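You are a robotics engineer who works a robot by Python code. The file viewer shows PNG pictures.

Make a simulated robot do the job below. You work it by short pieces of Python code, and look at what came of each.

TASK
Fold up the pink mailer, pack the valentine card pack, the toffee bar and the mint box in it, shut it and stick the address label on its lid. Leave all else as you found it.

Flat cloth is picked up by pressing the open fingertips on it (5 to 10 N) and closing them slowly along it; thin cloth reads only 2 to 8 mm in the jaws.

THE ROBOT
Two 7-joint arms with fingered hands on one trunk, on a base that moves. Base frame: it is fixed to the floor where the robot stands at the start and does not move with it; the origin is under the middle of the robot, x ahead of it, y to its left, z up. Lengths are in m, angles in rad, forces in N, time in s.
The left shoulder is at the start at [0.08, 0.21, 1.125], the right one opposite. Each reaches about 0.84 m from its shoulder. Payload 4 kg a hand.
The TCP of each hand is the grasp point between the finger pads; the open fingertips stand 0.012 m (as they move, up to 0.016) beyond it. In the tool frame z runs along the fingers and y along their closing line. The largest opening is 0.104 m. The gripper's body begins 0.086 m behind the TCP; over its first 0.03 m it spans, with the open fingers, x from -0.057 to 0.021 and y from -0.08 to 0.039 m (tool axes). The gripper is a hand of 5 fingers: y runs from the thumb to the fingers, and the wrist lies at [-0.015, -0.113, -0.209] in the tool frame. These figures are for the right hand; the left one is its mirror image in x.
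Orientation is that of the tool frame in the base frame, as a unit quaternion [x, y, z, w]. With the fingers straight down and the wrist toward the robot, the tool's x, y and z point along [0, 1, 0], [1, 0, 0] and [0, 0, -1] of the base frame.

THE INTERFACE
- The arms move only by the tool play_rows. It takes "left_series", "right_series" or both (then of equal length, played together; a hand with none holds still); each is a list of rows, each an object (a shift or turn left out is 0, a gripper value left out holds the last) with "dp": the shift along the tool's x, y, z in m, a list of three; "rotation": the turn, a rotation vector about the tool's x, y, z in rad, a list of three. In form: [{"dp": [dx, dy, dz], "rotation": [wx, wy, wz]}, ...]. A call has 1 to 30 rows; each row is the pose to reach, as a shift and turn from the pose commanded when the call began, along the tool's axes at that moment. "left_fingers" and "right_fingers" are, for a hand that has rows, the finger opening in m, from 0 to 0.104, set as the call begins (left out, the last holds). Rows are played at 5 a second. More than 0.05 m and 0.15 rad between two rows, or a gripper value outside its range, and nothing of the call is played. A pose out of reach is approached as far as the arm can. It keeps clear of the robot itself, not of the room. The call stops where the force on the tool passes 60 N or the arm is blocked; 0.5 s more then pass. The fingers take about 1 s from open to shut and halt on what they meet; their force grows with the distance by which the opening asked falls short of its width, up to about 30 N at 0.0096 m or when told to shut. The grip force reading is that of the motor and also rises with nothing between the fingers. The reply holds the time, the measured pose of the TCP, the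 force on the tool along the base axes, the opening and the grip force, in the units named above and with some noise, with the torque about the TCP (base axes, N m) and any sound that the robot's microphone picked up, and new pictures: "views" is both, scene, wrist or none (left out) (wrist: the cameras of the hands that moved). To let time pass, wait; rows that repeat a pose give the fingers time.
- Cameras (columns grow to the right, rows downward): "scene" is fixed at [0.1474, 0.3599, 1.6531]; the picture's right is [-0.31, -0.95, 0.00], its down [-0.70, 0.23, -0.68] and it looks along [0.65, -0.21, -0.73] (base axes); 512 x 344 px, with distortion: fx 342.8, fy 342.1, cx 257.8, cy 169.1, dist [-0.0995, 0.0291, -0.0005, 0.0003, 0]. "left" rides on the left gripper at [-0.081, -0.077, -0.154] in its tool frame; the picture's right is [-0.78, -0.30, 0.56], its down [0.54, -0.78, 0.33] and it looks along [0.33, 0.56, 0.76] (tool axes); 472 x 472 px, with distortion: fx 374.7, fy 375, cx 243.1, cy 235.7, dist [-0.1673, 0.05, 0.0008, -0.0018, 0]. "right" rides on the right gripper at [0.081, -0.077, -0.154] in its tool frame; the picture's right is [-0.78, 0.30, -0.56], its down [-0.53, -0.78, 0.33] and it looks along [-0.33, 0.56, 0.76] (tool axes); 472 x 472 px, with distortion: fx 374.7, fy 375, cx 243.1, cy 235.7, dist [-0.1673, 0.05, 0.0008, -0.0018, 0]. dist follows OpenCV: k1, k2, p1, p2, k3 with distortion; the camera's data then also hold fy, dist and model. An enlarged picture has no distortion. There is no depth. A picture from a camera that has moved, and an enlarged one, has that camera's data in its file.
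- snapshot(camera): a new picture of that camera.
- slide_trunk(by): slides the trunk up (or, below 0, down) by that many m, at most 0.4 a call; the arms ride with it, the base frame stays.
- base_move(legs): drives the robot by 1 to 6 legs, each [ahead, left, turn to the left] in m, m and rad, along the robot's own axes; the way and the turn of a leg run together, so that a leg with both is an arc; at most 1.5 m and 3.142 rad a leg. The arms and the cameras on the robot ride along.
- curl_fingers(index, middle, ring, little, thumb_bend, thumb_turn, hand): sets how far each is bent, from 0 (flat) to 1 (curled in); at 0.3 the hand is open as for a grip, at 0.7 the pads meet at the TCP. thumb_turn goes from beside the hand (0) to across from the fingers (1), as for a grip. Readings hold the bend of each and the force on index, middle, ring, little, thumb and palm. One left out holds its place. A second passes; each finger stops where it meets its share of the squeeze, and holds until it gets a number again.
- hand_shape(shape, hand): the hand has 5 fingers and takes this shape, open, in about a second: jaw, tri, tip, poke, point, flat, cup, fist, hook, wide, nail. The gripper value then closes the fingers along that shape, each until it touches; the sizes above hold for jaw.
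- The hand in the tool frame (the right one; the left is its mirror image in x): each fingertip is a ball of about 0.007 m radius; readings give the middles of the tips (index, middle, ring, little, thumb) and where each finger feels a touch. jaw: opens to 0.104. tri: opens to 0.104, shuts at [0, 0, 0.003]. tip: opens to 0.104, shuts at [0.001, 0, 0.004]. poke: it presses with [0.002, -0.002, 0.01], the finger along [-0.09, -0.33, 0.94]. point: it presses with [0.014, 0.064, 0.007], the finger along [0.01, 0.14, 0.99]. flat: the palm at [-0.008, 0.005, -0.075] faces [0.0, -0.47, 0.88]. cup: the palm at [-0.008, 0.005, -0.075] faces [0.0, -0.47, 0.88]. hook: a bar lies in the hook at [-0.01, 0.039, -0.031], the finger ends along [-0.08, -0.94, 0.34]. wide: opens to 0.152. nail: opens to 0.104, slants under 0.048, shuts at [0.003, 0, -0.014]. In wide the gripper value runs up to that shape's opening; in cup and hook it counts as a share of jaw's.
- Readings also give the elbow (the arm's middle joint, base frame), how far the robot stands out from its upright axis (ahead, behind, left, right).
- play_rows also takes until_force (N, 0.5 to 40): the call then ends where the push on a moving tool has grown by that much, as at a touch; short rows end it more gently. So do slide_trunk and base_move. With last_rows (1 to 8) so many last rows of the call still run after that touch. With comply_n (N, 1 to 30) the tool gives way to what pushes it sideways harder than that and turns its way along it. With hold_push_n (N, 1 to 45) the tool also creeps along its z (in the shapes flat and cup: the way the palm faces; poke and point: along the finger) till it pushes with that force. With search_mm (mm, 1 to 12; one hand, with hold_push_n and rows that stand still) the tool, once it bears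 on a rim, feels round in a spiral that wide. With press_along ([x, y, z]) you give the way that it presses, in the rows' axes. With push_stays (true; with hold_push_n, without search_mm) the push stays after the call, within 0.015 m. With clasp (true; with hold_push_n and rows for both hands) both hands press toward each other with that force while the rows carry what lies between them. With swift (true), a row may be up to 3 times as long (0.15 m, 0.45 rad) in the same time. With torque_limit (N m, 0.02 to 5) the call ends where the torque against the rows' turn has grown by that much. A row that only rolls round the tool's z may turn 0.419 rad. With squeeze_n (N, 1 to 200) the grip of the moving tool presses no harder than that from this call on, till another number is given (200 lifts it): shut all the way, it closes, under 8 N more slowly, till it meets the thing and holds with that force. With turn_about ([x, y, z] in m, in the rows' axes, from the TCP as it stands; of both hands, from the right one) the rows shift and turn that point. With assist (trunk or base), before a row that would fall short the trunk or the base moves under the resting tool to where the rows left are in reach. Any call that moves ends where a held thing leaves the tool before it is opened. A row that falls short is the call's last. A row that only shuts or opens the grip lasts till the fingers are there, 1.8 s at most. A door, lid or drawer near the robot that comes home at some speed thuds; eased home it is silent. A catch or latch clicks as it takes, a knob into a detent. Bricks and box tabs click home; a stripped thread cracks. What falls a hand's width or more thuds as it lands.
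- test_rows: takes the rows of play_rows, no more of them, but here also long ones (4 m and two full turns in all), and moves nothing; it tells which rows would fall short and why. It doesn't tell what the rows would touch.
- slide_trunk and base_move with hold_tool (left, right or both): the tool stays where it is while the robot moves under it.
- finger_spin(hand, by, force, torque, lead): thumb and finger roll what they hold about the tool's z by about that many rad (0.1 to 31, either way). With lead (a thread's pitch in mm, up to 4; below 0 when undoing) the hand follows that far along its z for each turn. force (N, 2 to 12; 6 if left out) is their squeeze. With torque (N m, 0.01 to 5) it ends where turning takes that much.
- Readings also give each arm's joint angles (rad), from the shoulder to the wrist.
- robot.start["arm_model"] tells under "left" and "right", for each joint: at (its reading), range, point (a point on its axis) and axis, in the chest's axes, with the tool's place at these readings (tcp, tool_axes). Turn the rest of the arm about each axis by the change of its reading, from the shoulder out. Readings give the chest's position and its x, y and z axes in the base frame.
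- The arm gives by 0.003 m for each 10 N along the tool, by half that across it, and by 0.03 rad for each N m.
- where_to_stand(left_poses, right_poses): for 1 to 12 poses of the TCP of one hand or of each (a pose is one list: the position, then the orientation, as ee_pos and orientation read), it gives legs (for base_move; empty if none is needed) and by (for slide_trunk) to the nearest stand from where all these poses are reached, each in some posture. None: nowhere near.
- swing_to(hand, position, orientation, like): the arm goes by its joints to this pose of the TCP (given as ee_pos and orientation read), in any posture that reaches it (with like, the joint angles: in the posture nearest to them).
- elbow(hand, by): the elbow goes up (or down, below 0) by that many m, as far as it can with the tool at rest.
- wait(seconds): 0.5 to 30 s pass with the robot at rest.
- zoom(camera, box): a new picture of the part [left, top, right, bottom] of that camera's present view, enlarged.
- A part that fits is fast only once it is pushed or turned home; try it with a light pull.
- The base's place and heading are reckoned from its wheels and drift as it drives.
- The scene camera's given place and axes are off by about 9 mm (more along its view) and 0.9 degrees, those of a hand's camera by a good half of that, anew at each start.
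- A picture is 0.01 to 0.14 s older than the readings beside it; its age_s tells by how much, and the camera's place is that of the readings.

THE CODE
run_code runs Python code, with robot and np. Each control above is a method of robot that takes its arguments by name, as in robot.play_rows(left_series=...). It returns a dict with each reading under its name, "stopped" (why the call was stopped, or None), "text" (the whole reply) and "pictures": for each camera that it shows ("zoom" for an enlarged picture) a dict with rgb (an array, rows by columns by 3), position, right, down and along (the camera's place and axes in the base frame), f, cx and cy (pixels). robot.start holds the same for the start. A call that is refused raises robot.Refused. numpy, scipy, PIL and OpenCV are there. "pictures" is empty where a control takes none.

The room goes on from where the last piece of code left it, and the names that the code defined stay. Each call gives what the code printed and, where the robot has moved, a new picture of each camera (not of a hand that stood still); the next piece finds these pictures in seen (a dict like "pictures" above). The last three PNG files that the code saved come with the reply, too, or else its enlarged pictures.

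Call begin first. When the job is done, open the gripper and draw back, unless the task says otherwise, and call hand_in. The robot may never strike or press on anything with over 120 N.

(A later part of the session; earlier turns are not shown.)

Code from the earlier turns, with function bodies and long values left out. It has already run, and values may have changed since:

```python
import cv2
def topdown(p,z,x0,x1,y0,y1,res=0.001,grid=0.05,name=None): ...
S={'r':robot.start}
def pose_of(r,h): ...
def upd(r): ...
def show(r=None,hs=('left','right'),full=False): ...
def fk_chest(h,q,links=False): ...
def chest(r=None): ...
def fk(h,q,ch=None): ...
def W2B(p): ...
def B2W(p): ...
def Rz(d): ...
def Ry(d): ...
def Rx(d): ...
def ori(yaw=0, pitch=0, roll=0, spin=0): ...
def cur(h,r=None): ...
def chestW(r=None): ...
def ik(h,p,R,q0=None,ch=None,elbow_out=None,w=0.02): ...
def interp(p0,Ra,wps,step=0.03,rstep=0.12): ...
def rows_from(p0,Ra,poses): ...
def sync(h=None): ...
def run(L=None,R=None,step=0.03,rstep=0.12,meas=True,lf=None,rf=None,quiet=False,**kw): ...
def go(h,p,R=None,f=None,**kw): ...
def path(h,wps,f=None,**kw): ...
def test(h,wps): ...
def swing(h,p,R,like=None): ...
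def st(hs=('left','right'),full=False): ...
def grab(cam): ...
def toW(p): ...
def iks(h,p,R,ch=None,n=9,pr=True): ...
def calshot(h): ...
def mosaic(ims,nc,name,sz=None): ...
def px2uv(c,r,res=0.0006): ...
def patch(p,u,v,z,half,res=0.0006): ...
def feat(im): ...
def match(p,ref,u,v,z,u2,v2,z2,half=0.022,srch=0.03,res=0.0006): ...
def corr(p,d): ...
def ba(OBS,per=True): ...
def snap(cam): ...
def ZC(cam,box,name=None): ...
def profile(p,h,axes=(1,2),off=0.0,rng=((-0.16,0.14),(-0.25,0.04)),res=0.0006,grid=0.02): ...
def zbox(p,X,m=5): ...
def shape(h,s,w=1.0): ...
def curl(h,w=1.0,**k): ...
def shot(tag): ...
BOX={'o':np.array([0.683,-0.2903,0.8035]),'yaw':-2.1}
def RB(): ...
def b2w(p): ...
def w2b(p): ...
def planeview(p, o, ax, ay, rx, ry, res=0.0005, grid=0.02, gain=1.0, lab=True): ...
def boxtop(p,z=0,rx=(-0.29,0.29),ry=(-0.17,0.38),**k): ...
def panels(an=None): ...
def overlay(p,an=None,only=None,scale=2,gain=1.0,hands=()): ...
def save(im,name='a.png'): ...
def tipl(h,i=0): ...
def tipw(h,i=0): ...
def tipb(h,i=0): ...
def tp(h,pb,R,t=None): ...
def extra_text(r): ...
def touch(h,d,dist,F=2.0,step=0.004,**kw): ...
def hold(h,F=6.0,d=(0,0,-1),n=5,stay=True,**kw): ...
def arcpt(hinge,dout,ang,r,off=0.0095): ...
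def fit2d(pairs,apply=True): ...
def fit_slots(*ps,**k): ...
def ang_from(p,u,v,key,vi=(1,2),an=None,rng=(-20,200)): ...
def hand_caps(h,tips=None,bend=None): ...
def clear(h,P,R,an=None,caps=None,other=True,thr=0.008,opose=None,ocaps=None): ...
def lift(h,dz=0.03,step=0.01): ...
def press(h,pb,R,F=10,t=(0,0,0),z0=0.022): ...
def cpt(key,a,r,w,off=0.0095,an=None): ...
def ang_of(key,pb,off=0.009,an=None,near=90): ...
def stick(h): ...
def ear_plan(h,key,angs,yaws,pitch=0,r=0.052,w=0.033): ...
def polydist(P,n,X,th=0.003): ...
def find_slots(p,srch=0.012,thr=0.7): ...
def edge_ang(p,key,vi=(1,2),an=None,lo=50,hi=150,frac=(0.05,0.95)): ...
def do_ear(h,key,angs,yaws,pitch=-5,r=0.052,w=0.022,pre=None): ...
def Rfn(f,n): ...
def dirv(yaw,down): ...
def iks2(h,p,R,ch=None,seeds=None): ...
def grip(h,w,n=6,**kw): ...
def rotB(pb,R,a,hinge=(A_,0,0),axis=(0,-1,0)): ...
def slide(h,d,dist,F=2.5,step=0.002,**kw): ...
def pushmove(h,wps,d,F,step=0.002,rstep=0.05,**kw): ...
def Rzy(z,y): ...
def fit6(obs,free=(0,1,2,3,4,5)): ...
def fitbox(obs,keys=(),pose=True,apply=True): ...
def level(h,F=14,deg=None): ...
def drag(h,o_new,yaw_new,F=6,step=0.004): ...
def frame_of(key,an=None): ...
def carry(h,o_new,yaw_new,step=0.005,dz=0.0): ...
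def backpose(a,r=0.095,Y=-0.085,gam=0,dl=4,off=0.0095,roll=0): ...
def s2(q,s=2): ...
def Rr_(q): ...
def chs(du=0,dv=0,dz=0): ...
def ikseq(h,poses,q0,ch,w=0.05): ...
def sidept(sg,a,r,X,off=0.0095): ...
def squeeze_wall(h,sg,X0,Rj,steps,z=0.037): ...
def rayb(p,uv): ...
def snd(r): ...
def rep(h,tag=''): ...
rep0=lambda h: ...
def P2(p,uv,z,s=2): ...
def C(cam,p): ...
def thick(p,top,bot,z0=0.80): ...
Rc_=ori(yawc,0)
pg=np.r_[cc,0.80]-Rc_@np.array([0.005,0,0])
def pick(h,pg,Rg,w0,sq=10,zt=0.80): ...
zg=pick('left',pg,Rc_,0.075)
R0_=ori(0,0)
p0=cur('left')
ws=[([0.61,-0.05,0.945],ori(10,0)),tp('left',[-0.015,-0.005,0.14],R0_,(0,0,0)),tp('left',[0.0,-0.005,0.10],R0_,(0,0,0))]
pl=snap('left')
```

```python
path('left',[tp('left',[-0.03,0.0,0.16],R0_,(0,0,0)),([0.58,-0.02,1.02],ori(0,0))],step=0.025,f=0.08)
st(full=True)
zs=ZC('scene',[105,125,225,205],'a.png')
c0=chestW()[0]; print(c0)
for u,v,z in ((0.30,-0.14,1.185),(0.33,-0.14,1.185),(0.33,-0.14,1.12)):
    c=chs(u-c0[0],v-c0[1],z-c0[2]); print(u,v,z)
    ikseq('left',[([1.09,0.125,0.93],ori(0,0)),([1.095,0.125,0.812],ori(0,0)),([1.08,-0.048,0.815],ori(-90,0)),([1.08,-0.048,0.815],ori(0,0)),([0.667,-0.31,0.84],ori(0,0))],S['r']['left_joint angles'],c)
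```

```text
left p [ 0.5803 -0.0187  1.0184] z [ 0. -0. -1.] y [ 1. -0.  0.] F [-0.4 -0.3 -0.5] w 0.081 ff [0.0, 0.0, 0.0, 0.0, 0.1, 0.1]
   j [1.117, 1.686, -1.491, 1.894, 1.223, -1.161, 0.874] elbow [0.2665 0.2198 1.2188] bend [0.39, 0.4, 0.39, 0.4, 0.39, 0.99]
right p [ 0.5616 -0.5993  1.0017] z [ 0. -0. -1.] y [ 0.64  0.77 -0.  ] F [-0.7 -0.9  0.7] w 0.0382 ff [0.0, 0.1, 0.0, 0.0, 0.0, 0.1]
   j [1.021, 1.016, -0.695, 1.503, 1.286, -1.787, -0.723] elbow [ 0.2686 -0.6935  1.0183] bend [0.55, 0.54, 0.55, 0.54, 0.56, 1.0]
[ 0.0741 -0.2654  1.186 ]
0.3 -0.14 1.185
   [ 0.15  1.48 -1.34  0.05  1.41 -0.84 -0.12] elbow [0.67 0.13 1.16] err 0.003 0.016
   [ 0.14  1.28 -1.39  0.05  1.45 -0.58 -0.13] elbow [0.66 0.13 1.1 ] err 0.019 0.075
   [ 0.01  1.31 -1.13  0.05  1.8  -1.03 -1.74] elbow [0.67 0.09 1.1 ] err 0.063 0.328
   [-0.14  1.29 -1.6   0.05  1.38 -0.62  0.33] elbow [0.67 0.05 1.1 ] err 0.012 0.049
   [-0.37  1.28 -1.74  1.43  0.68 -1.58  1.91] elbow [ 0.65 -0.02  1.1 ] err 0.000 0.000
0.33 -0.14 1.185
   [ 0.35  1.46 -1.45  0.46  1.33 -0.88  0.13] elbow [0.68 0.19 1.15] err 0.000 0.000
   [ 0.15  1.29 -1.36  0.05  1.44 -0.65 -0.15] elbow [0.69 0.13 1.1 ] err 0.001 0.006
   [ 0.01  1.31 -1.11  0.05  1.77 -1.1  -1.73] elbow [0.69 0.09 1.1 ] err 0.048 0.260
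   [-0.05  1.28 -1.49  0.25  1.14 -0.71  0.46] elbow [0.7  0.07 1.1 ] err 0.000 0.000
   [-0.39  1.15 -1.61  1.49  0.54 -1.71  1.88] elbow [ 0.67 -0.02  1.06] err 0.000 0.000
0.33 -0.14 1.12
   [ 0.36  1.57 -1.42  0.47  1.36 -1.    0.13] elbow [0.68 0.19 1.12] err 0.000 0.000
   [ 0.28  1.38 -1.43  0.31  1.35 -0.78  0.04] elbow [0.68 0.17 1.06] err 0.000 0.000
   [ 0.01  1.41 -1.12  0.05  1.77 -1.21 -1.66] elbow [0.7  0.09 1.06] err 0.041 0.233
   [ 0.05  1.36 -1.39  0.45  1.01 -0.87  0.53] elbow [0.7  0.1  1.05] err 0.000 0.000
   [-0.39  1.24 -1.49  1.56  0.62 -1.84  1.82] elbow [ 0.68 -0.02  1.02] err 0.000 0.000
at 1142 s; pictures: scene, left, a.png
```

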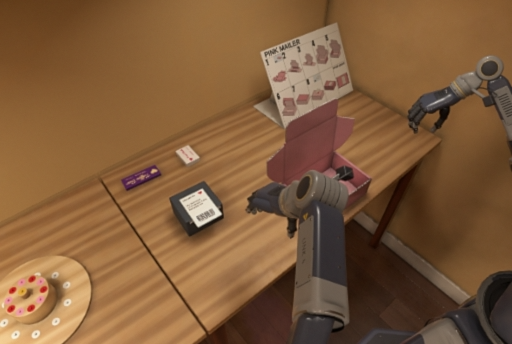

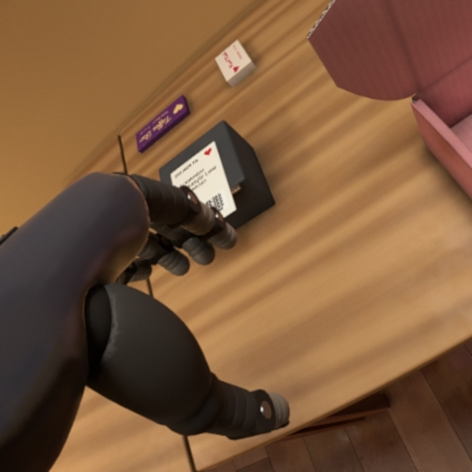

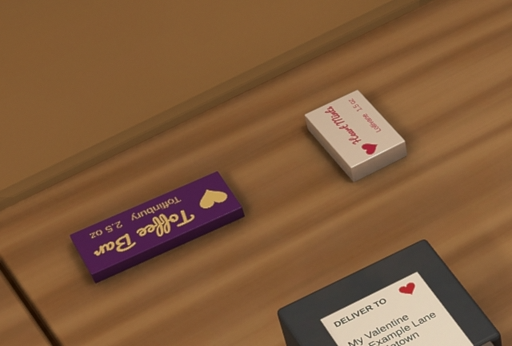

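```python
zl=ZC('left',[120,25,270,175],'b.png')
for nm,z,uvs in (('toffee',0.812,[(70,235),(219,171),(243,208),(93,275)]),('mint',0.822,[(305,113),(357,90),(406,142),(353,168)])):
    Q_=np.array([P2(zs,uv,z,1) for uv in uvs]); print(nm,Q_[:,:2].round(4).tolist(),np.linalg.norm(Q_-np.roll(Q_,1,0),axis=1).round(4),Q_.mean(0))
print(thick(zs,(93,275),(96,283)),thick(zs,(353,168),(354,182)))
def chp(u,v,z,yaw): return (np.array([u,v,z]),Rz(yaw))
for u,v,z,yw in ((0.30,-0.10,1.15,-30),(0.30,-0.12,1.15,-40)):
    c=chp(u,v,z,yw); print(u,v,z,yw)
    ikseq('left',[([1.09,0.125,0.93],ori(0,0)),([1.095,0.125,0.812],ori(0,0)),([1.08,-0.048,0.815],ori(-90,0,20)),([1.08,-0.048,0.815],ori(0,0)),([0.667,-0.31,0.84],ori(0,0))],[0.9,1.3,-1.3,1.5,1.2,-1.2,0.5],c)
```

```text
toffee [[1.1221, 0.1847], [1.1141, 0.0601], [1.0647, 0.0639], [1.0721, 0.1872]] [0.0501 0.1248 0.0496 0.1236] [1.0932 0.124  0.812 ]
mint [[1.1217, -0.0256], [1.1197, -0.0749], [1.0395, -0.0746], [1.0402, -0.0247]] [0.0815 0.0493 0.0802 0.05  ] [ 1.0803 -0.0499  0.822 ]
(np.float64(0.0095), array([1.0745, 0.1872, 0.8   ])) (np.float64(0.016), array([ 1.0462, -0.0255,  0.8   ]))
0.3 -0.1 1.15 -30
   [ 1.17  1.4  -1.3   0.95  1.1  -1.07  0.3 ] elbow [0.69 0.24 1.1 ] err 0.000 0.000
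   [ 1.12  1.22 -1.37  0.81  1.02 -0.84  0.26] elbow [0.69 0.22 1.04] err 0.000 0.000
   [ 0.8   1.18 -1.01  0.54  1.55 -1.13 -1.69] elbow [0.73 0.13 1.03] err 0.000 0.000
   [ 0.74  0.99 -0.87  0.94  0.4  -1.11  0.51] elbow [0.71 0.11 0.97] err 0.000 0.000
   [ 0.1   1.04 -1.5   1.72  0.45 -1.99  1.91] elbow [ 0.71 -0.05  1.  ] err 0.000 0.000
0.3 -0.12 1.15 -40
   [ 1.48  1.38 -1.26  1.01  1.12 -1.09  0.19] elbow [0.69 0.21 1.09] err 0.000 0.000
   [ 1.43  1.19 -1.33  0.87  1.04 -0.86  0.14] elbow [0.69 0.19 1.03] err 0.000 0.000
   [ 1.15  1.13 -1.05  0.69  1.55 -1.18 -1.7 ] elbow [0.73 0.12 1.02] err 0.000 0.000
   [ 1.06  0.89 -0.84  1.1   0.39 -1.16  0.4 ] elbow [0.7  0.08 0.95] err 0.000 0.000
   [-0.45  0.28 -0.25  1.93 -0.62 -1.99  1.07] elbow [ 0.52 -0.07  0.86] err 0.000 0.000
at 1142 s; pictures: b.png
```

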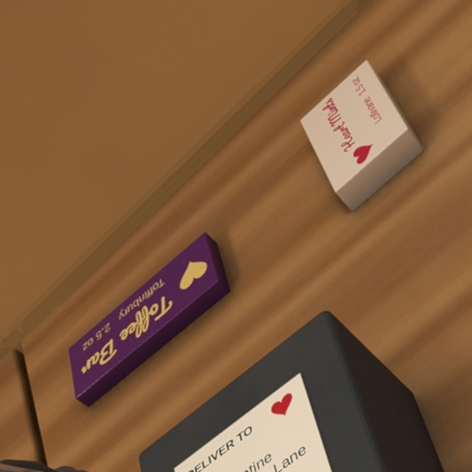

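```python
def baseW():
    x,y,h=S['r']['robot x, y, heading']; return B2W([x,y,0])[:2], np.degrees(h)-20
def leg_to(uv,yaw):
    p,y0=baseW(); d=np.r_[np.array(uv)-p,0]; th=np.radians(yaw-y0)
    d=Rz(-y0-np.degrees(th)/2)@d; k=np.sin(th/2)/(th/2) if abs(th)>1e-4 else 1.0
    return [float(d[0]/k),float(d[1]/k),float(th)]
print(baseW()); HOME=baseW()
go('left',[0.55,0.10,1.06],ori(25,0))
lg=leg_to([0.295,-0.10],-30); print(lg)
r=upd(robot.base_move(legs=[lg],hold_tool='right')); print(r['stopped'],extra_text(r),baseW())
sync('left'); sync('right'); st(full=True)
```

```text
(array([ 0.0693, -0.2622]), np.float64(0.16811438860497674))
[0.17839768901579434, 0.21734682918898043, -0.526532925199433]
None  (array([ 0.302 , -0.1056]), np.float64(-29.85487407625016))
left p [ 0.8986 -0.027   1.0605] z [-0.  0. -1.] y [ 1.   -0.08 -0.  ] F [-0.4  0.4 -0.3] w 0.081 ff [0.0, 0.0, 0.1, 0.0, 0.0, 0.0]
   j [1.361, 1.758, -1.395, 1.873, 1.264, -1.321, 1.018] elbow [0.6562 0.2705 1.2455] bend [0.39, 0.4, 0.39, 0.4, 0.39, 0.99]
right p [ 0.5667 -0.6011  1.0017] z [ 0. -0. -1.] y [0.64 0.77 0.  ] F [ 0.5 -0.3 -0.4] w 0.0382 ff [0.1, 0.1, 0.0, 0.0, 0.1, 0.1]
   j [0.904, 1.07, -0.716, 1.37, 1.456, -1.944, -1.096] elbow [ 0.2877 -0.5834  1.036 ] bend [0.55, 0.54, 0.55, 0.54, 0.56, 1.0]
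at 1150 s; pictures: scene, right, left
```

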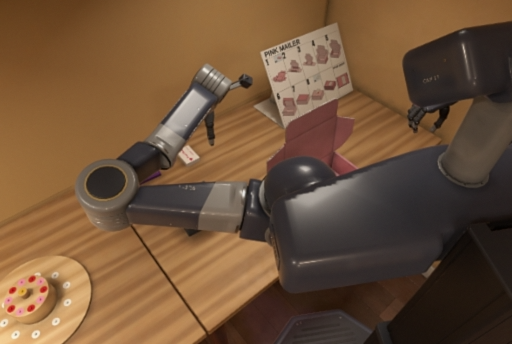

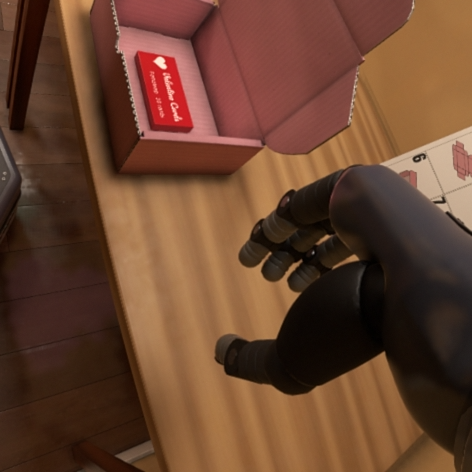

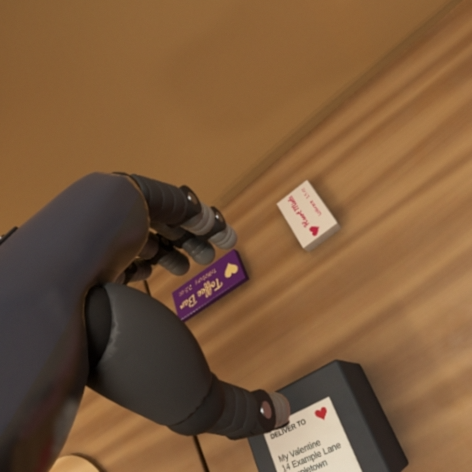

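```python
ws=[([1.04,0.09,0.98],ori(-3,0)),([1.085,0.12,0.90],ori(-3,0))]
print(test('left',ws+[([1.098,0.12,0.812],ori(-3,0))]))
path('left',ws,f=0.075,step=0.025); st('left',True)
pl=snap('left'); save(cv2.resize(pl['rgb'],None,fx=2,fy=2,interpolation=cv2.INTER_CUBIC),'b.png')
```

```text
every row is in reach
left fingertips at the last pose, as now bent (base frame): [[1.037, 0.496, 0.809], [1.033, 0.512, 0.809], [1.029, 0.527, 0.812], [1.024, 0.543, 0.828], [0.945, 0.474, 0.81]]
left p [1.0874 0.1224 0.9009] z [-0.  0. -1.] y [ 1.   -0.06 -0.  ] F [-0.1  0.7 -0.1] w 0.0724 ff [0.0, 0.0, 0.0, 0.0, 0.0, 0.0]
   j [1.211, 1.396, -1.569, 0.942, 1.267, -0.84, 0.267] elbow [0.6914 0.2399 1.1404] bend [0.42, 0.41, 0.41, 0.41, 0.43, 0.99]
at 1153 s; pictures: scene, left, b.png
```

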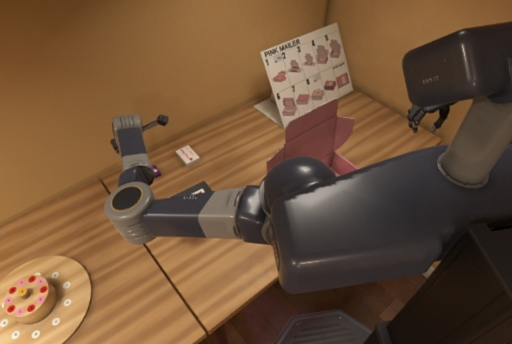

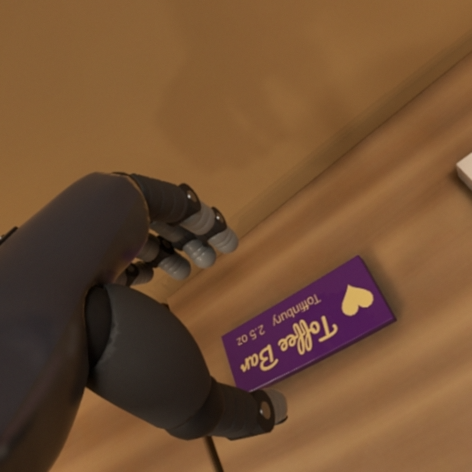

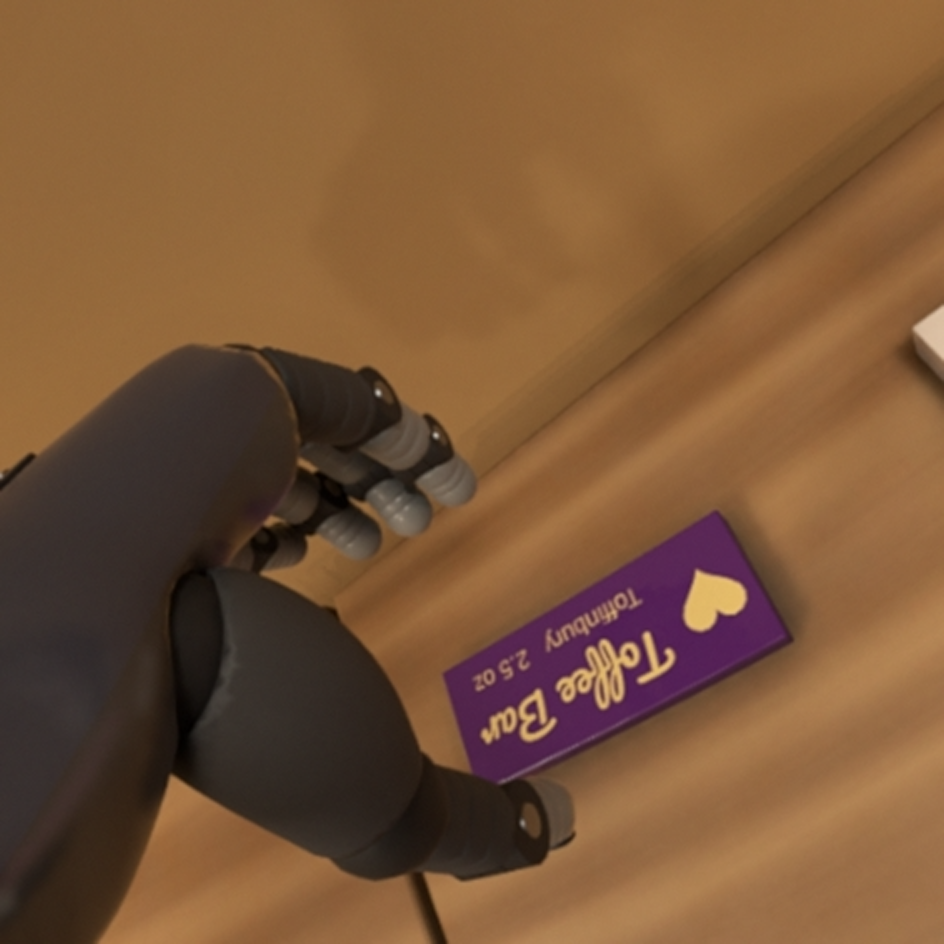

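```python
Q_=np.array([P2(pl,uv,0.811) for uv in [(444,673),(716,511),(787,634)]]); print(Q_, np.linalg.norm(Q_[1]-Q_[0]),np.linalg.norm(Q_[2]-Q_[1]))
ct=(Q_[0]+Q_[2])/2; d=Q_[0]-Q_[1]; yt=np.degrees(np.arctan2(d[1],d[0]))-90; print(ct,yt)
print('far edge',P2(pl,(700,297),0.80),P2(pl,(400,545),0.80))
Rt_=ori(yt,0); pg=np.r_[ct[:2],0.80]-Rt_@np.array([0.005,0,0])
go('left',pg+[0,0,0.05],Rt_,step=0.015)
zg=pick('left',pg,Rt_,0.072); print(zg)
```

```text
[[1.125  0.1881 0.811 ]
 [1.1182 0.0651 0.811 ]
 [1.0697 0.0671 0.811 ]] 0.12314118506959001 0.04855542620076693
[1.0973 0.1276 0.811 ] -3.140443384392512
far edge [1.2047 0.0231 0.8   ] [1.1965 0.1943 0.8   ]
left p [1.0955 0.12   0.8118] z [ 0. -0. -1.] y [ 1.   -0.05  0.01] F [ 1.  -0.8  0.4] w 0.0695 ff [0.0, 0.7, 0.0, 0.1, 0.0, 0.0]
left p [1.0968 0.1228 0.8127] z [ 0. -0. -1.] y [ 1.   -0.05  0.  ] F [0.4 0.7 0.8] w 0.044 ff [5.0, 2.6, 1.7, 0.1, 9.0, 0.0]
[[-0.006, 0.0296, 0.0043], [0.0113, 0.0291, 0.0045], [0.0278, 0.028, 0.0002], [0.043, 0.0257, -0.0119], [-0.0016, -0.0318, 0.0028]] [[-0.0058, 0.0241, 0.0045], [0.0111, 0.0227, 0.0039], [0.0285, 0.023, 0.0015], None, [-0.0008, -0.0264, 0.003]]
left p [1.0988 0.1228 0.839 ] z [ 0. -0. -1.] y [ 1.   -0.05  0.  ] F [-0.3 -0.2 -1.1] w 0.0437 ff [4.7, 2.8, 1.5, 0.1, 9.1, 0.0]
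0.8126999999999999
at 1162 s; pictures: scene, left
```

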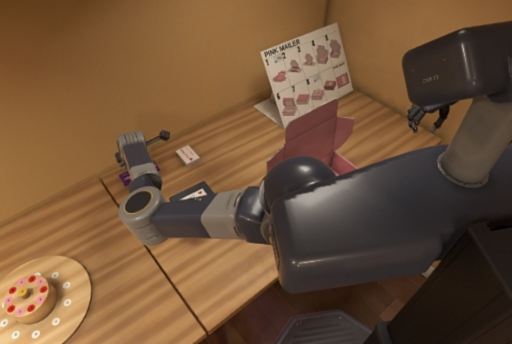

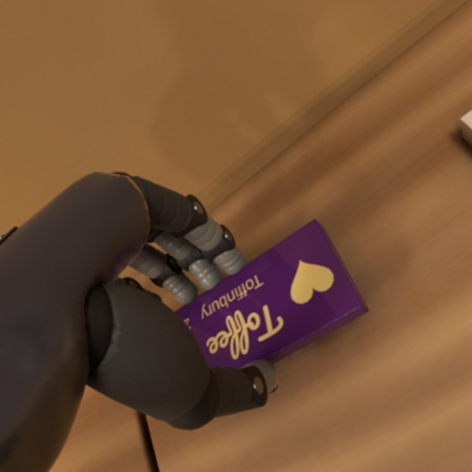

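```python
path('left',[([1.08,0.12,0.95],Rt_),([0.92,0.05,1.02],ori(0,0))],step=0.025)
lg=leg_to([0.09,-0.262],0); print(lg)
r=upd(robot.base_move(legs=[lg],hold_tool='right')); print(r['stopped'],extra_text(r),baseW())
sync('left'); sync('right'); st(full=True)
ws=[([0.61,-0.05,0.97],ori(10,0)),tp('left',[-0.02,-0.005,0.14],R0_,(0,0,0))]
path('left',ws,step=0.025); st('left')
pl=snap('left'); pr=snap('right'); save(overlay(pl,only=['base','F','Bk','sL','sR']),'a.png'); save(overlay(pr),'b.png')
```

```text
[-0.16643330882693, -0.20812035574571966, 0.5210658503988659]
None  (array([ 0.0933, -0.2608]), np.float64(1.2567341993535415))
left p [0.541  0.1928 1.0171] z [-0.    0.01 -1.  ] y [ 0.86  0.52 -0.  ] F [-0.1 -0.9 -0.6] w 0.0426 ff [5.2, 2.2, 1.4, 0.0, 9.0, 0.0]
   j [1.524, 1.642, -1.491, 1.833, 1.159, -1.21, 0.911] elbow [0.1554 0.2532 1.2077] bend [0.53, 0.53, 0.54, 0.57, 0.53, 1.0]
right p [ 0.5772 -0.5865  1.0022] z [ 0.01  0.   -1.  ] y [0.62 0.79 0.  ] F [-0.1 -0.7  0. ] w 0.0382 ff [0.0, 0.1, 0.0, 0.1, 0.0, 0.0]
   j [1.035, 0.976, -0.663, 1.534, 1.267, -1.82, -0.745] elbow [ 0.2939 -0.6787  1.0112] bend [0.55, 0.54, 0.55, 0.54, 0.56, 1.0]
left p [ 0.6458 -0.3086  0.9406] z [ 0. -0. -1.] y [ 1. -0.  0.] F [-0.1  0.3 -0.9] w 0.0437 ff [6.0, 2.2, 1.4, 0.1, 9.7, 0.1]
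at 1177 s; pictures: scene, right, left, a.png, b.png
```

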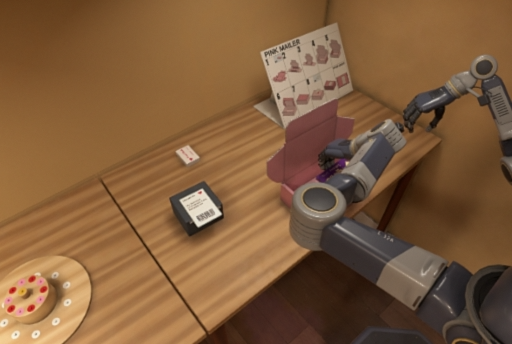

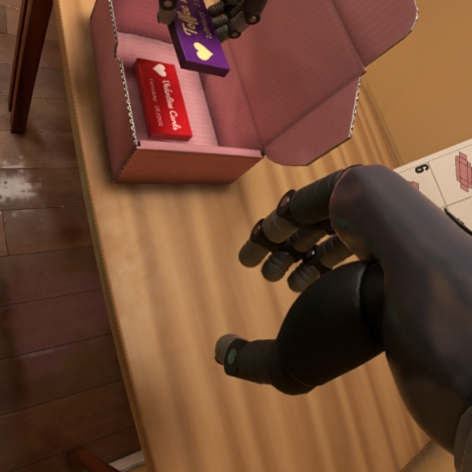

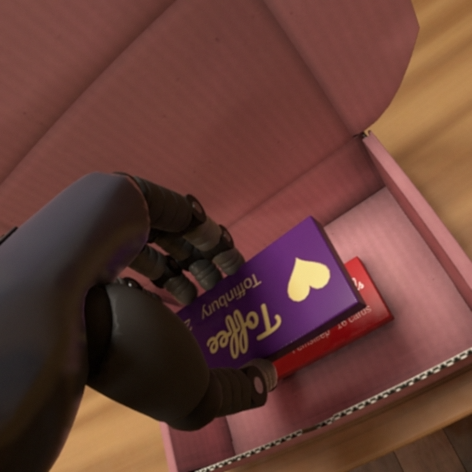

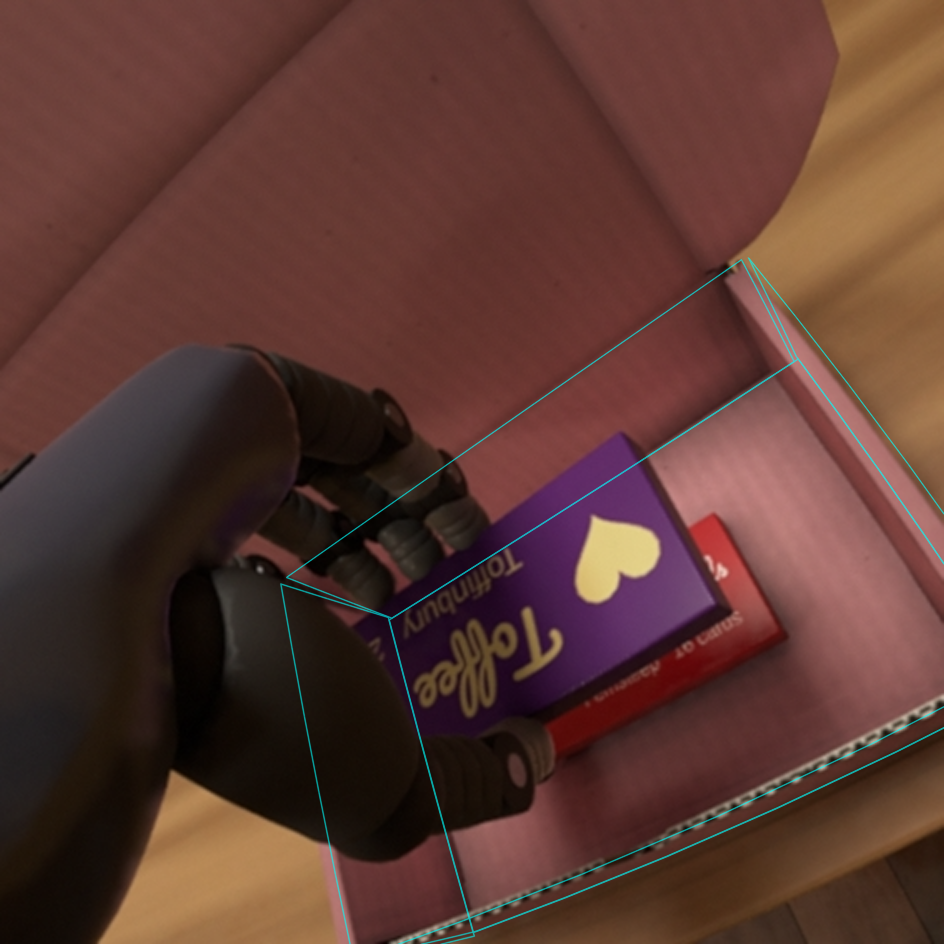

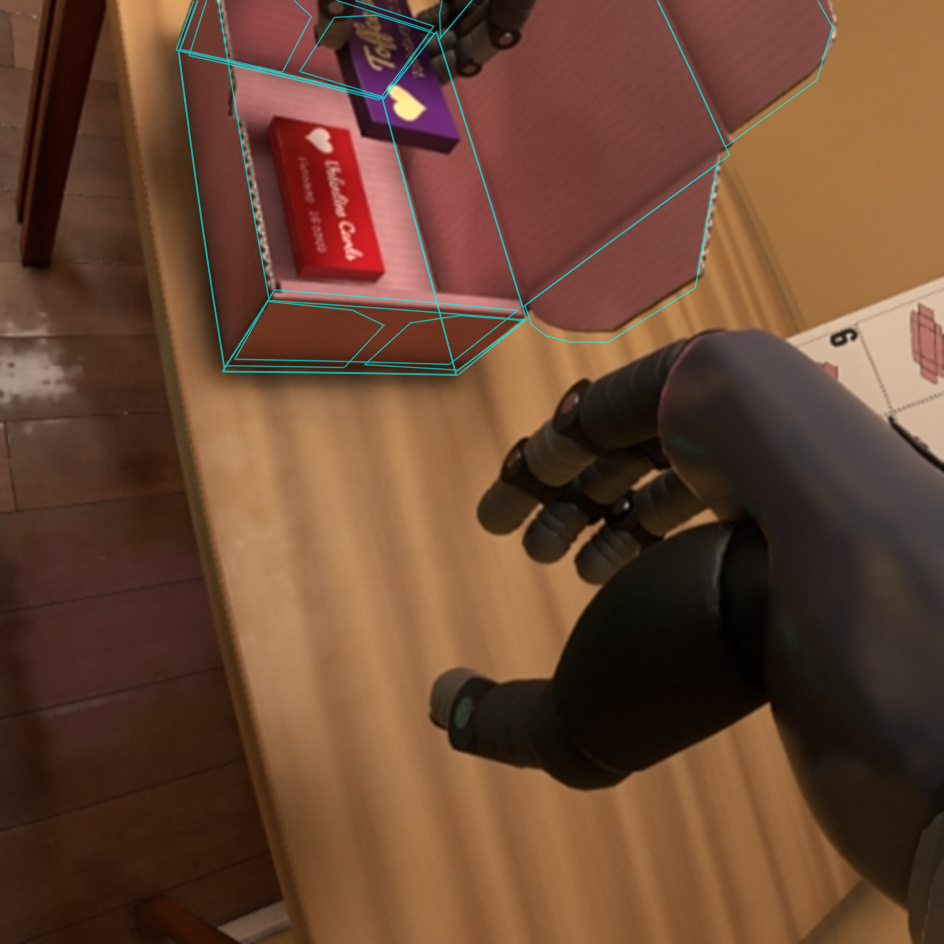

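```python
BOX['o']=BOX['o']+[0.001,0.0065,0]
a_,b_=P2(pl,(715,513),0.816),P2(pl,(782,630),0.816); e=(a_-b_)/np.linalg.norm(a_-b_); cardc=(a_+b_)/2+0.0565*np.array([-e[1],e[0],0]); print(w2b(cardc),np.degrees(np.arctan2(e[1],e[0])),np.linalg.norm(a_-b_))
P,R=cur('left'); zt=P[2]-0.0017
a_,b_=P2(pl,(621,432),zt),P2(pl,(717,604),zt); e2=(a_-b_)/np.linalg.norm(a_-b_); tc=(a_+b_)/2+0.0615*np.array([-e2[1],e2[0],0]); off=tc-P; print(off,np.degrees(np.arctan2(e2[1],e2[0])),np.linalg.norm(a_-b_))
tgt=np.r_[(cardc-off)[:2],0.84]; print(w2b(tgt), [c for c in clear('left',tgt-[0,0,0.012],R0_,thr=0.015) if c[0] not in('base','table')])
path('left',[(tgt+[0,0,0.06],R0_),(tgt,R0_)],step=0.012)
r=touch('left',[0,0,-1],0.016,F=1.5,step=0.003,quiet=True); st('left'); print(w2b(cur('left')[0]))
pl=snap('left'); save(pl['rgb'],'a.png')
```

```text
[ 0.0008 -0.0057  0.0145] 0.9697810580455737 0.05311770538841683
[ 0.0002  0.0051 -0.0017] 1.5751636649789067 0.049334007632995516
[ 0.0005 -0.0107  0.0385] []
left p [ 0.6687 -0.3082  0.8308] z [-0.  0. -1.] y [ 1. -0. -0.] F [0.4 0.3 0.2] w 0.0437 ff [5.3, 2.2, 2.6, 0.0, 9.6, 0.0]
[ 0.0007 -0.0097  0.0293]
at 1181 s; pictures: scene, left, a.png
```

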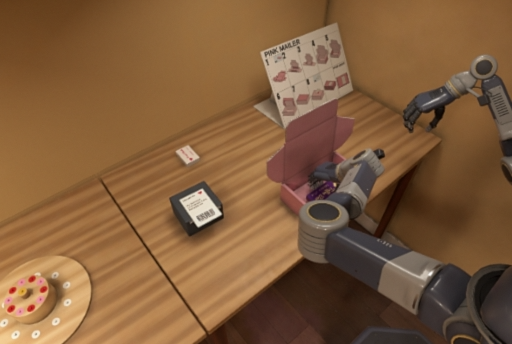

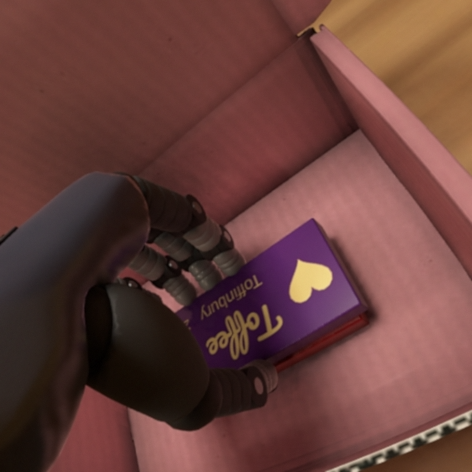

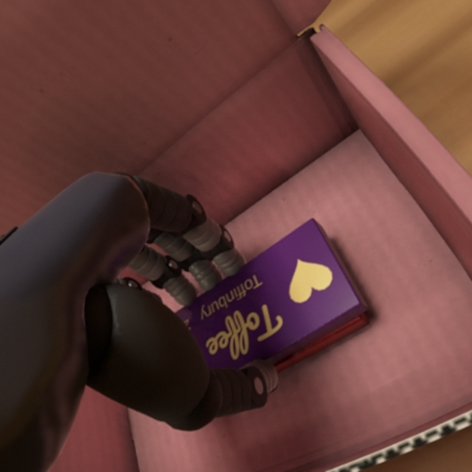

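```python
P,R=cur('left'); go('left',np.r_[P[:2],0.8285],R,step=0.002); st('left')
r=grip('left',0.064,n=5); st('left')
go('left',*tp('left',[-0.003,-0.008,0.11],R0_,(0,0,0)),step=0.012)
pl=snap('left'); save(overlay(pl,only=['base','F','Bk','sL','sR']),'a.png')
path('left',[tp('left',[-0.03,0.0,0.16],R0_,(0,0,0)),([0.58,-0.02,1.02],ori(10,0)),([0.56,0.12,1.04],ori(25,0))],step=0.03,f=0.104)
lg=leg_to([0.30,-0.11],-32); print(lg)
r=upd(robot.base_move(legs=[lg],hold_tool='right')); print(r['stopped'],extra_text(r),baseW())
sync('left'); sync('right'); st(full=True)
```

```text
left p [ 0.6688 -0.3081  0.8303] z [ 0.  0. -1.] y [ 1. -0.  0.] F [ 0.3 -0.3  3.2] w 0.0437 ff [5.4, 2.2, 2.9, 0.0, 9.8, 0.1]
left p [ 0.6689 -0.3085  0.8272] z [-0.  0. -1.] y [ 1. -0. -0.] F [ 0.   0.  -0.4] w 0.0631 ff [0.0, 0.0, 0.0, 0.0, 0.1, 0.1]
[0.16154932459057098, 0.202874557889604, -0.5804395102393196]
None  (array([ 0.2987, -0.1074]), np.float64(-32.204001036286535))
left p [ 0.8979 -0.0459  1.0425] z [ 0.  0. -1.] y [ 0.99 -0.14  0.  ] F [0.7 0.9 0. ] w 0.102 ff [0.1, 0.0, 0.0, 0.0, 0.0, 0.0]
   j [1.379, 1.635, -1.361, 1.908, 1.168, -1.367, 0.974] elbow [0.6695 0.2563 1.203 ] bend [0.3, 0.3, 0.3, 0.3, 0.32, 0.97]
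right p [ 0.578  -0.587   1.0005] z [ 0. -0. -1.] y [0.62 0.78 0.  ] F [0.7 0.2 0.4] w 0.0382 ff [0.0, 0.0, 0.1, 0.0, 0.1, 0.0]
   j [0.794, 1.073, -0.696, 1.36, 1.436, -1.934, -1.07] elbow [ 0.3004 -0.5819  1.033 ] bend [0.55, 0.54, 0.55, 0.54, 0.56, 1.0]
at 1195 s; pictures: scene, left, a.png
```

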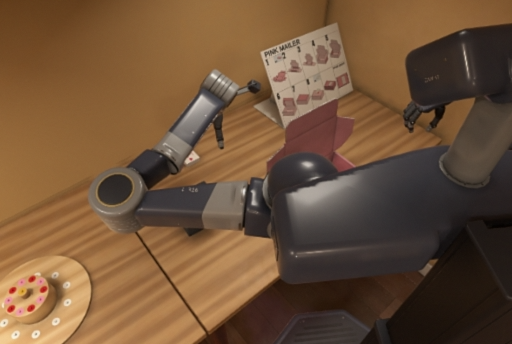

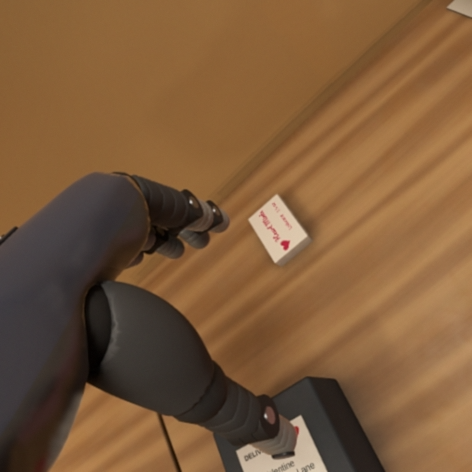

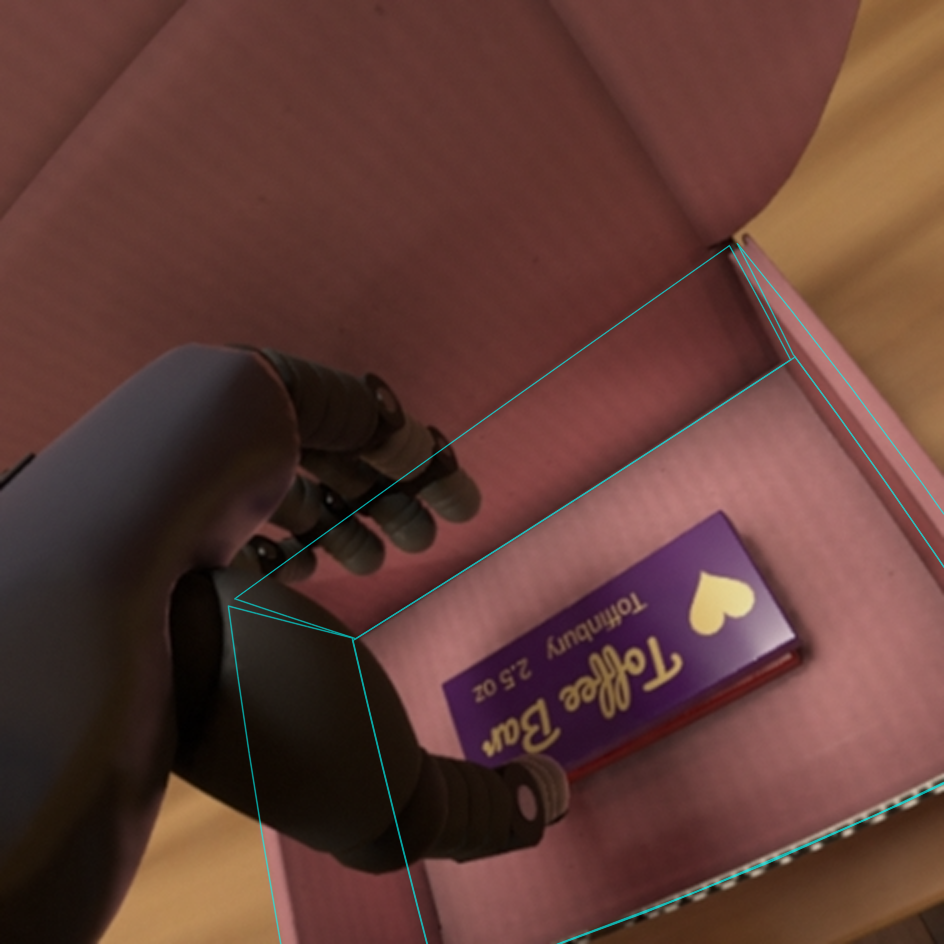

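```python
ws=[([1.03,-0.045,0.98],ori(0,0)),([1.075,-0.045,0.90],ori(0,0))]
print(test('left',ws+[([1.085,-0.05,0.812],ori(0,0))]))
path('left',ws,step=0.025); st('left',True)
pl=snap('left'); save(cv2.resize(pl['rgb'],None,fx=2,fy=2,interpolation=cv2.INTER_CUBIC),'b.png')
```

```text
every row is in reach
left fingertips at the last pose, as now bent (base frame): [[1.093, 0.336, 0.809], [1.088, 0.352, 0.808], [1.083, 0.368, 0.812], [1.075, 0.382, 0.831], [0.979, 0.301, 0.81]]
left p [ 1.0737 -0.0469  0.8994] z [-0. -0. -1.] y [ 1. -0. -0.] F [-0.   0.9 -0.1] w 0.102 ff [0.0, 0.0, 0.0, 0.0, 0.1, 0.1]
   j [1.002, 1.384, -1.567, 1.107, 0.949, -1.005, 0.817] elbow [0.7353 0.1694 1.1307] bend [0.3, 0.3, 0.3, 0.3, 0.32, 0.97]
at 1198 s; pictures: scene, left, b.png
```

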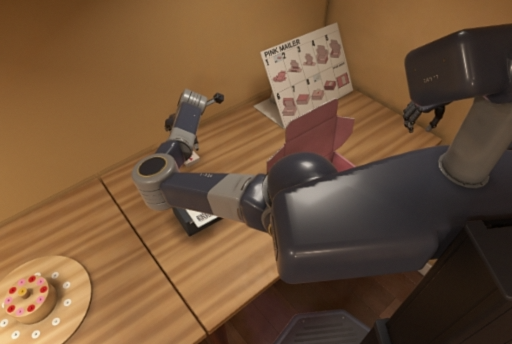

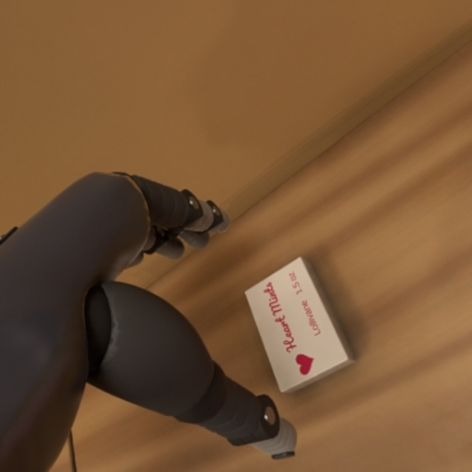

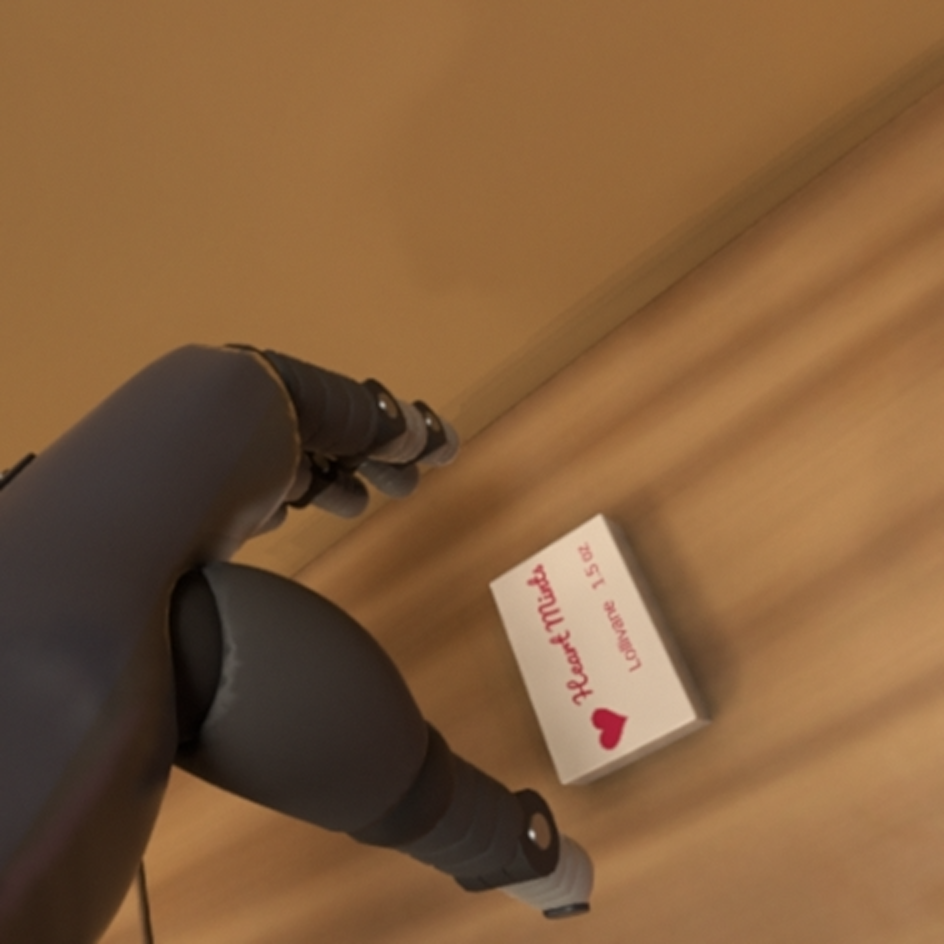

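```python
Q_=np.array([P2(pl,uv,0.818) for uv in [(490,585),(601,514),(697,718),(562,784)]]); print(Q_,np.linalg.norm(Q_-np.roll(Q_,1,0),axis=1))
cm=Q_.mean(0); d=Q_[0]+Q_[1]-Q_[2]-Q_[3]; ym=np.degrees(np.arctan2(d[1],d[0])); print(cm,ym)
Rm_=ori(ym,0); pg=np.r_[cm[:2],0.80]-Rm_@np.array([0.004,0,0])
go('left',pg+[0,0,0.045],Rm_,step=0.015); st('left')
pl=snap('left'); save(pl['rgb'],'a.png')
P,R=cur('left'); err=(pg-P)[:2]; print(err)
go('left',pg+[0,0,0.030],Rm_,step=0.005)
r=go('left',pg+[0,0,0.0145],Rm_,step=0.004,until_force=2.5); st('left')
```

```text
[[ 1.1255 -0.0159  0.818 ]
 [ 1.1262 -0.0675  0.818 ]
 [ 1.0471 -0.0681  0.818 ]
 [ 1.047  -0.0165  0.818 ]] [0.0785 0.0516 0.0791 0.0516]
[ 1.0865 -0.042   0.818 ] 0.4176879260016055
left p [ 1.0866 -0.0481  0.845 ] z [ 0. -0. -1.] y [1.   0.01 0.  ] F [ 0.4 -0.8 -0.2] w 0.102 ff [0.0, 0.1, 0.0, 0.1, 0.0, 0.1]
[-0.0001  0.0021]
left p [ 1.087  -0.0458  0.8161] z [-0.  0. -1.] y [ 1.  0. -0.] F [0.3 0.5 0.2] w 0.102 ff [0.0, 0.0, 0.0, 0.1, 0.1, 0.0]
at 1202 s; pictures: scene, left, a.png
```

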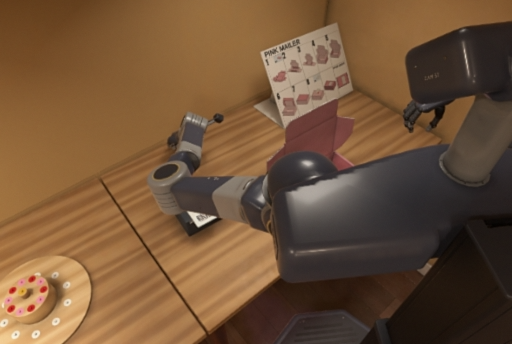

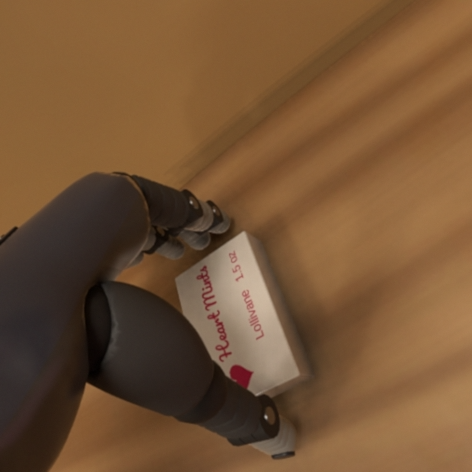

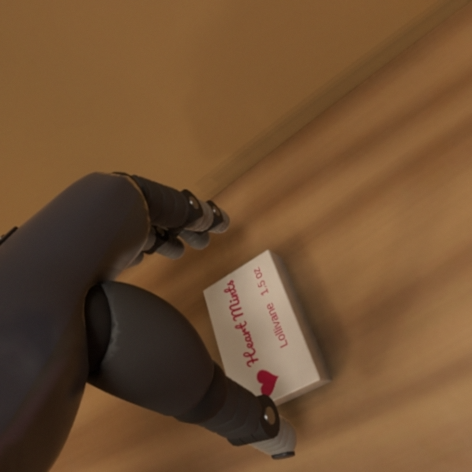

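```python
go('left',pg+[0,0,0.0135],Rm_,step=0.003)
r=grip('left',0.0,n=8,squeeze_n=9); st('left'); print(r['left_touch']); zgm=cur('left')[0][2]
lift('left',0.025,step=0.005); st('left')
p1=snap('left'); save(p1['rgb'],'a.png')
ok=S['r']['left_width']>0.065 and S['r']['left_finger forces'][4]>4
if ok:
    path('left',[([1.07,-0.03,0.95],Rm_),([0.92,0.05,1.02],ori(0,0))],step=0.025)
    lg=leg_to([0.10,-0.285],0); print(lg)
    r=upd(robot.base_move(legs=[lg],hold_tool='right')); print(r['stopped'],extra_text(r),baseW())
    sync('left'); sync('right'); st(full=True)
```

```text
left p [ 1.0859 -0.0467  0.8134] z [ 0. -0. -1.] y [1.   0.01 0.  ] F [-0.5 -0.3  0.4] w 0.0758 ff [4.0, 2.4, 1.5, 0.0, 7.9, 0.0]
[[-0.006, 0.0385, 0.0039], [0.0104, 0.0383, 0.004], [0.0275, 0.0378, -0.0005], None, [-0.001, -0.0417, 0.0018]]
left p [ 1.0872 -0.0458  0.8393] z [ 0. -0. -1.] y [1.   0.01 0.  ] F [ 0.4 -0.3  0.1] w 0.0774 ff [3.7, 2.4, 1.8, 0.0, 8.0, 0.0]
[-0.1434066245471349, -0.22871020813634832, 0.5620658503988659]
None  (array([ 0.1012, -0.284 ]), np.float64(-0.23295606798659918))
left p [0.5441 0.1726 1.0199] z [ 0.  0. -1.] y [0.85 0.53 0.  ] F [ 0.7 -1.  -0.9] w 0.0775 ff [3.4, 2.3, 1.6, 0.0, 7.3, 0.0]
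   j [1.597, 1.557, -1.421, 1.864, 1.117, -1.278, 0.862] elbow [0.1551 0.2233 1.1836] bend [0.42, 0.42, 0.43, 0.46, 0.39, 0.98]
right p [ 0.5791 -0.5865  1.0015] z [ 0. -0. -1.] y [ 0.62  0.78 -0.  ] F [0.7 0.4 0.9] w 0.0382 ff [0.0, 0.0, 0.0, 0.0, 0.1, 0.0]
   j [0.967, 0.93, -0.649, 1.616, 1.222, -1.833, -0.668] elbow [ 0.303  -0.6891  1.0007] bend [0.55, 0.54, 0.55, 0.54, 0.56, 1.0]
at 1215 s; pictures: scene, left, a.png
```

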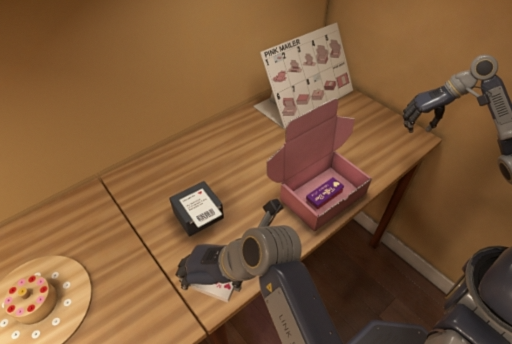

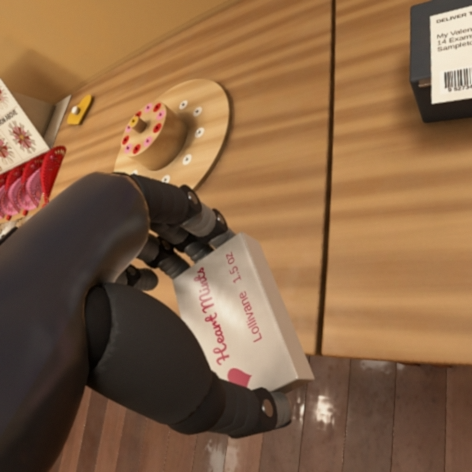

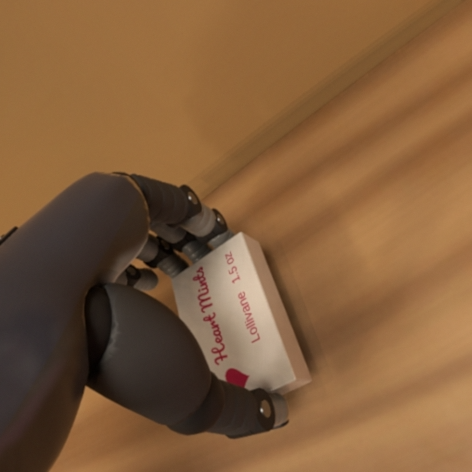

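```python
Rq=ori(-90,0)
ws=[([0.58,0.0,1.0],ori(-25,0)),([0.61,-0.18,0.98],ori(-70,0)),tp('left',[-0.012,0.01,0.135],Rq,(0,0,0))]
print(test('left',ws+[tp('left',[-0.004,-0.005,0.04],Rq,(0,0,0))]))
for w in interp(*cur('left'),ws+[tp('left',[-0.004,-0.005,0.04],Rq,(0,0,0))],0.04,0.2):
    c=clear('left',*w,thr=0.02)
    if c: print(w[0],c)
path('left',ws,step=0.025); st('left',True)
pl=snap('left'); pr=snap('right'); save(overlay(pl,only=['base','F','Bk','sL','sR','lid']),'a.png'); save(overlay(pr),'b.png')
```

```text
every row is in reach
left fingertips at the last pose, as now bent (base frame): [[0.735, -0.099, 0.837], [0.751, -0.093, 0.836], [0.766, -0.088, 0.841], [0.779, -0.081, 0.853], [0.708, -0.012, 0.838]]
left p [ 0.6556 -0.2867  0.9367] z [ 0. -0. -1.] y [ 0. -1.  0.] F [-0.2 -0.2 -0.6] w 0.0759 ff [4.0, 2.1, 1.1, 0.1, 7.4, 0.1]
   j [0.332, 1.354, -1.381, 1.077, 1.792, -1.213, -0.932] elbow [0.451  0.0366 1.1244] bend [0.42, 0.42, 0.42, 0.46, 0.39, 0.98]
at 1221 s; pictures: scene, left, a.png, b.png
```

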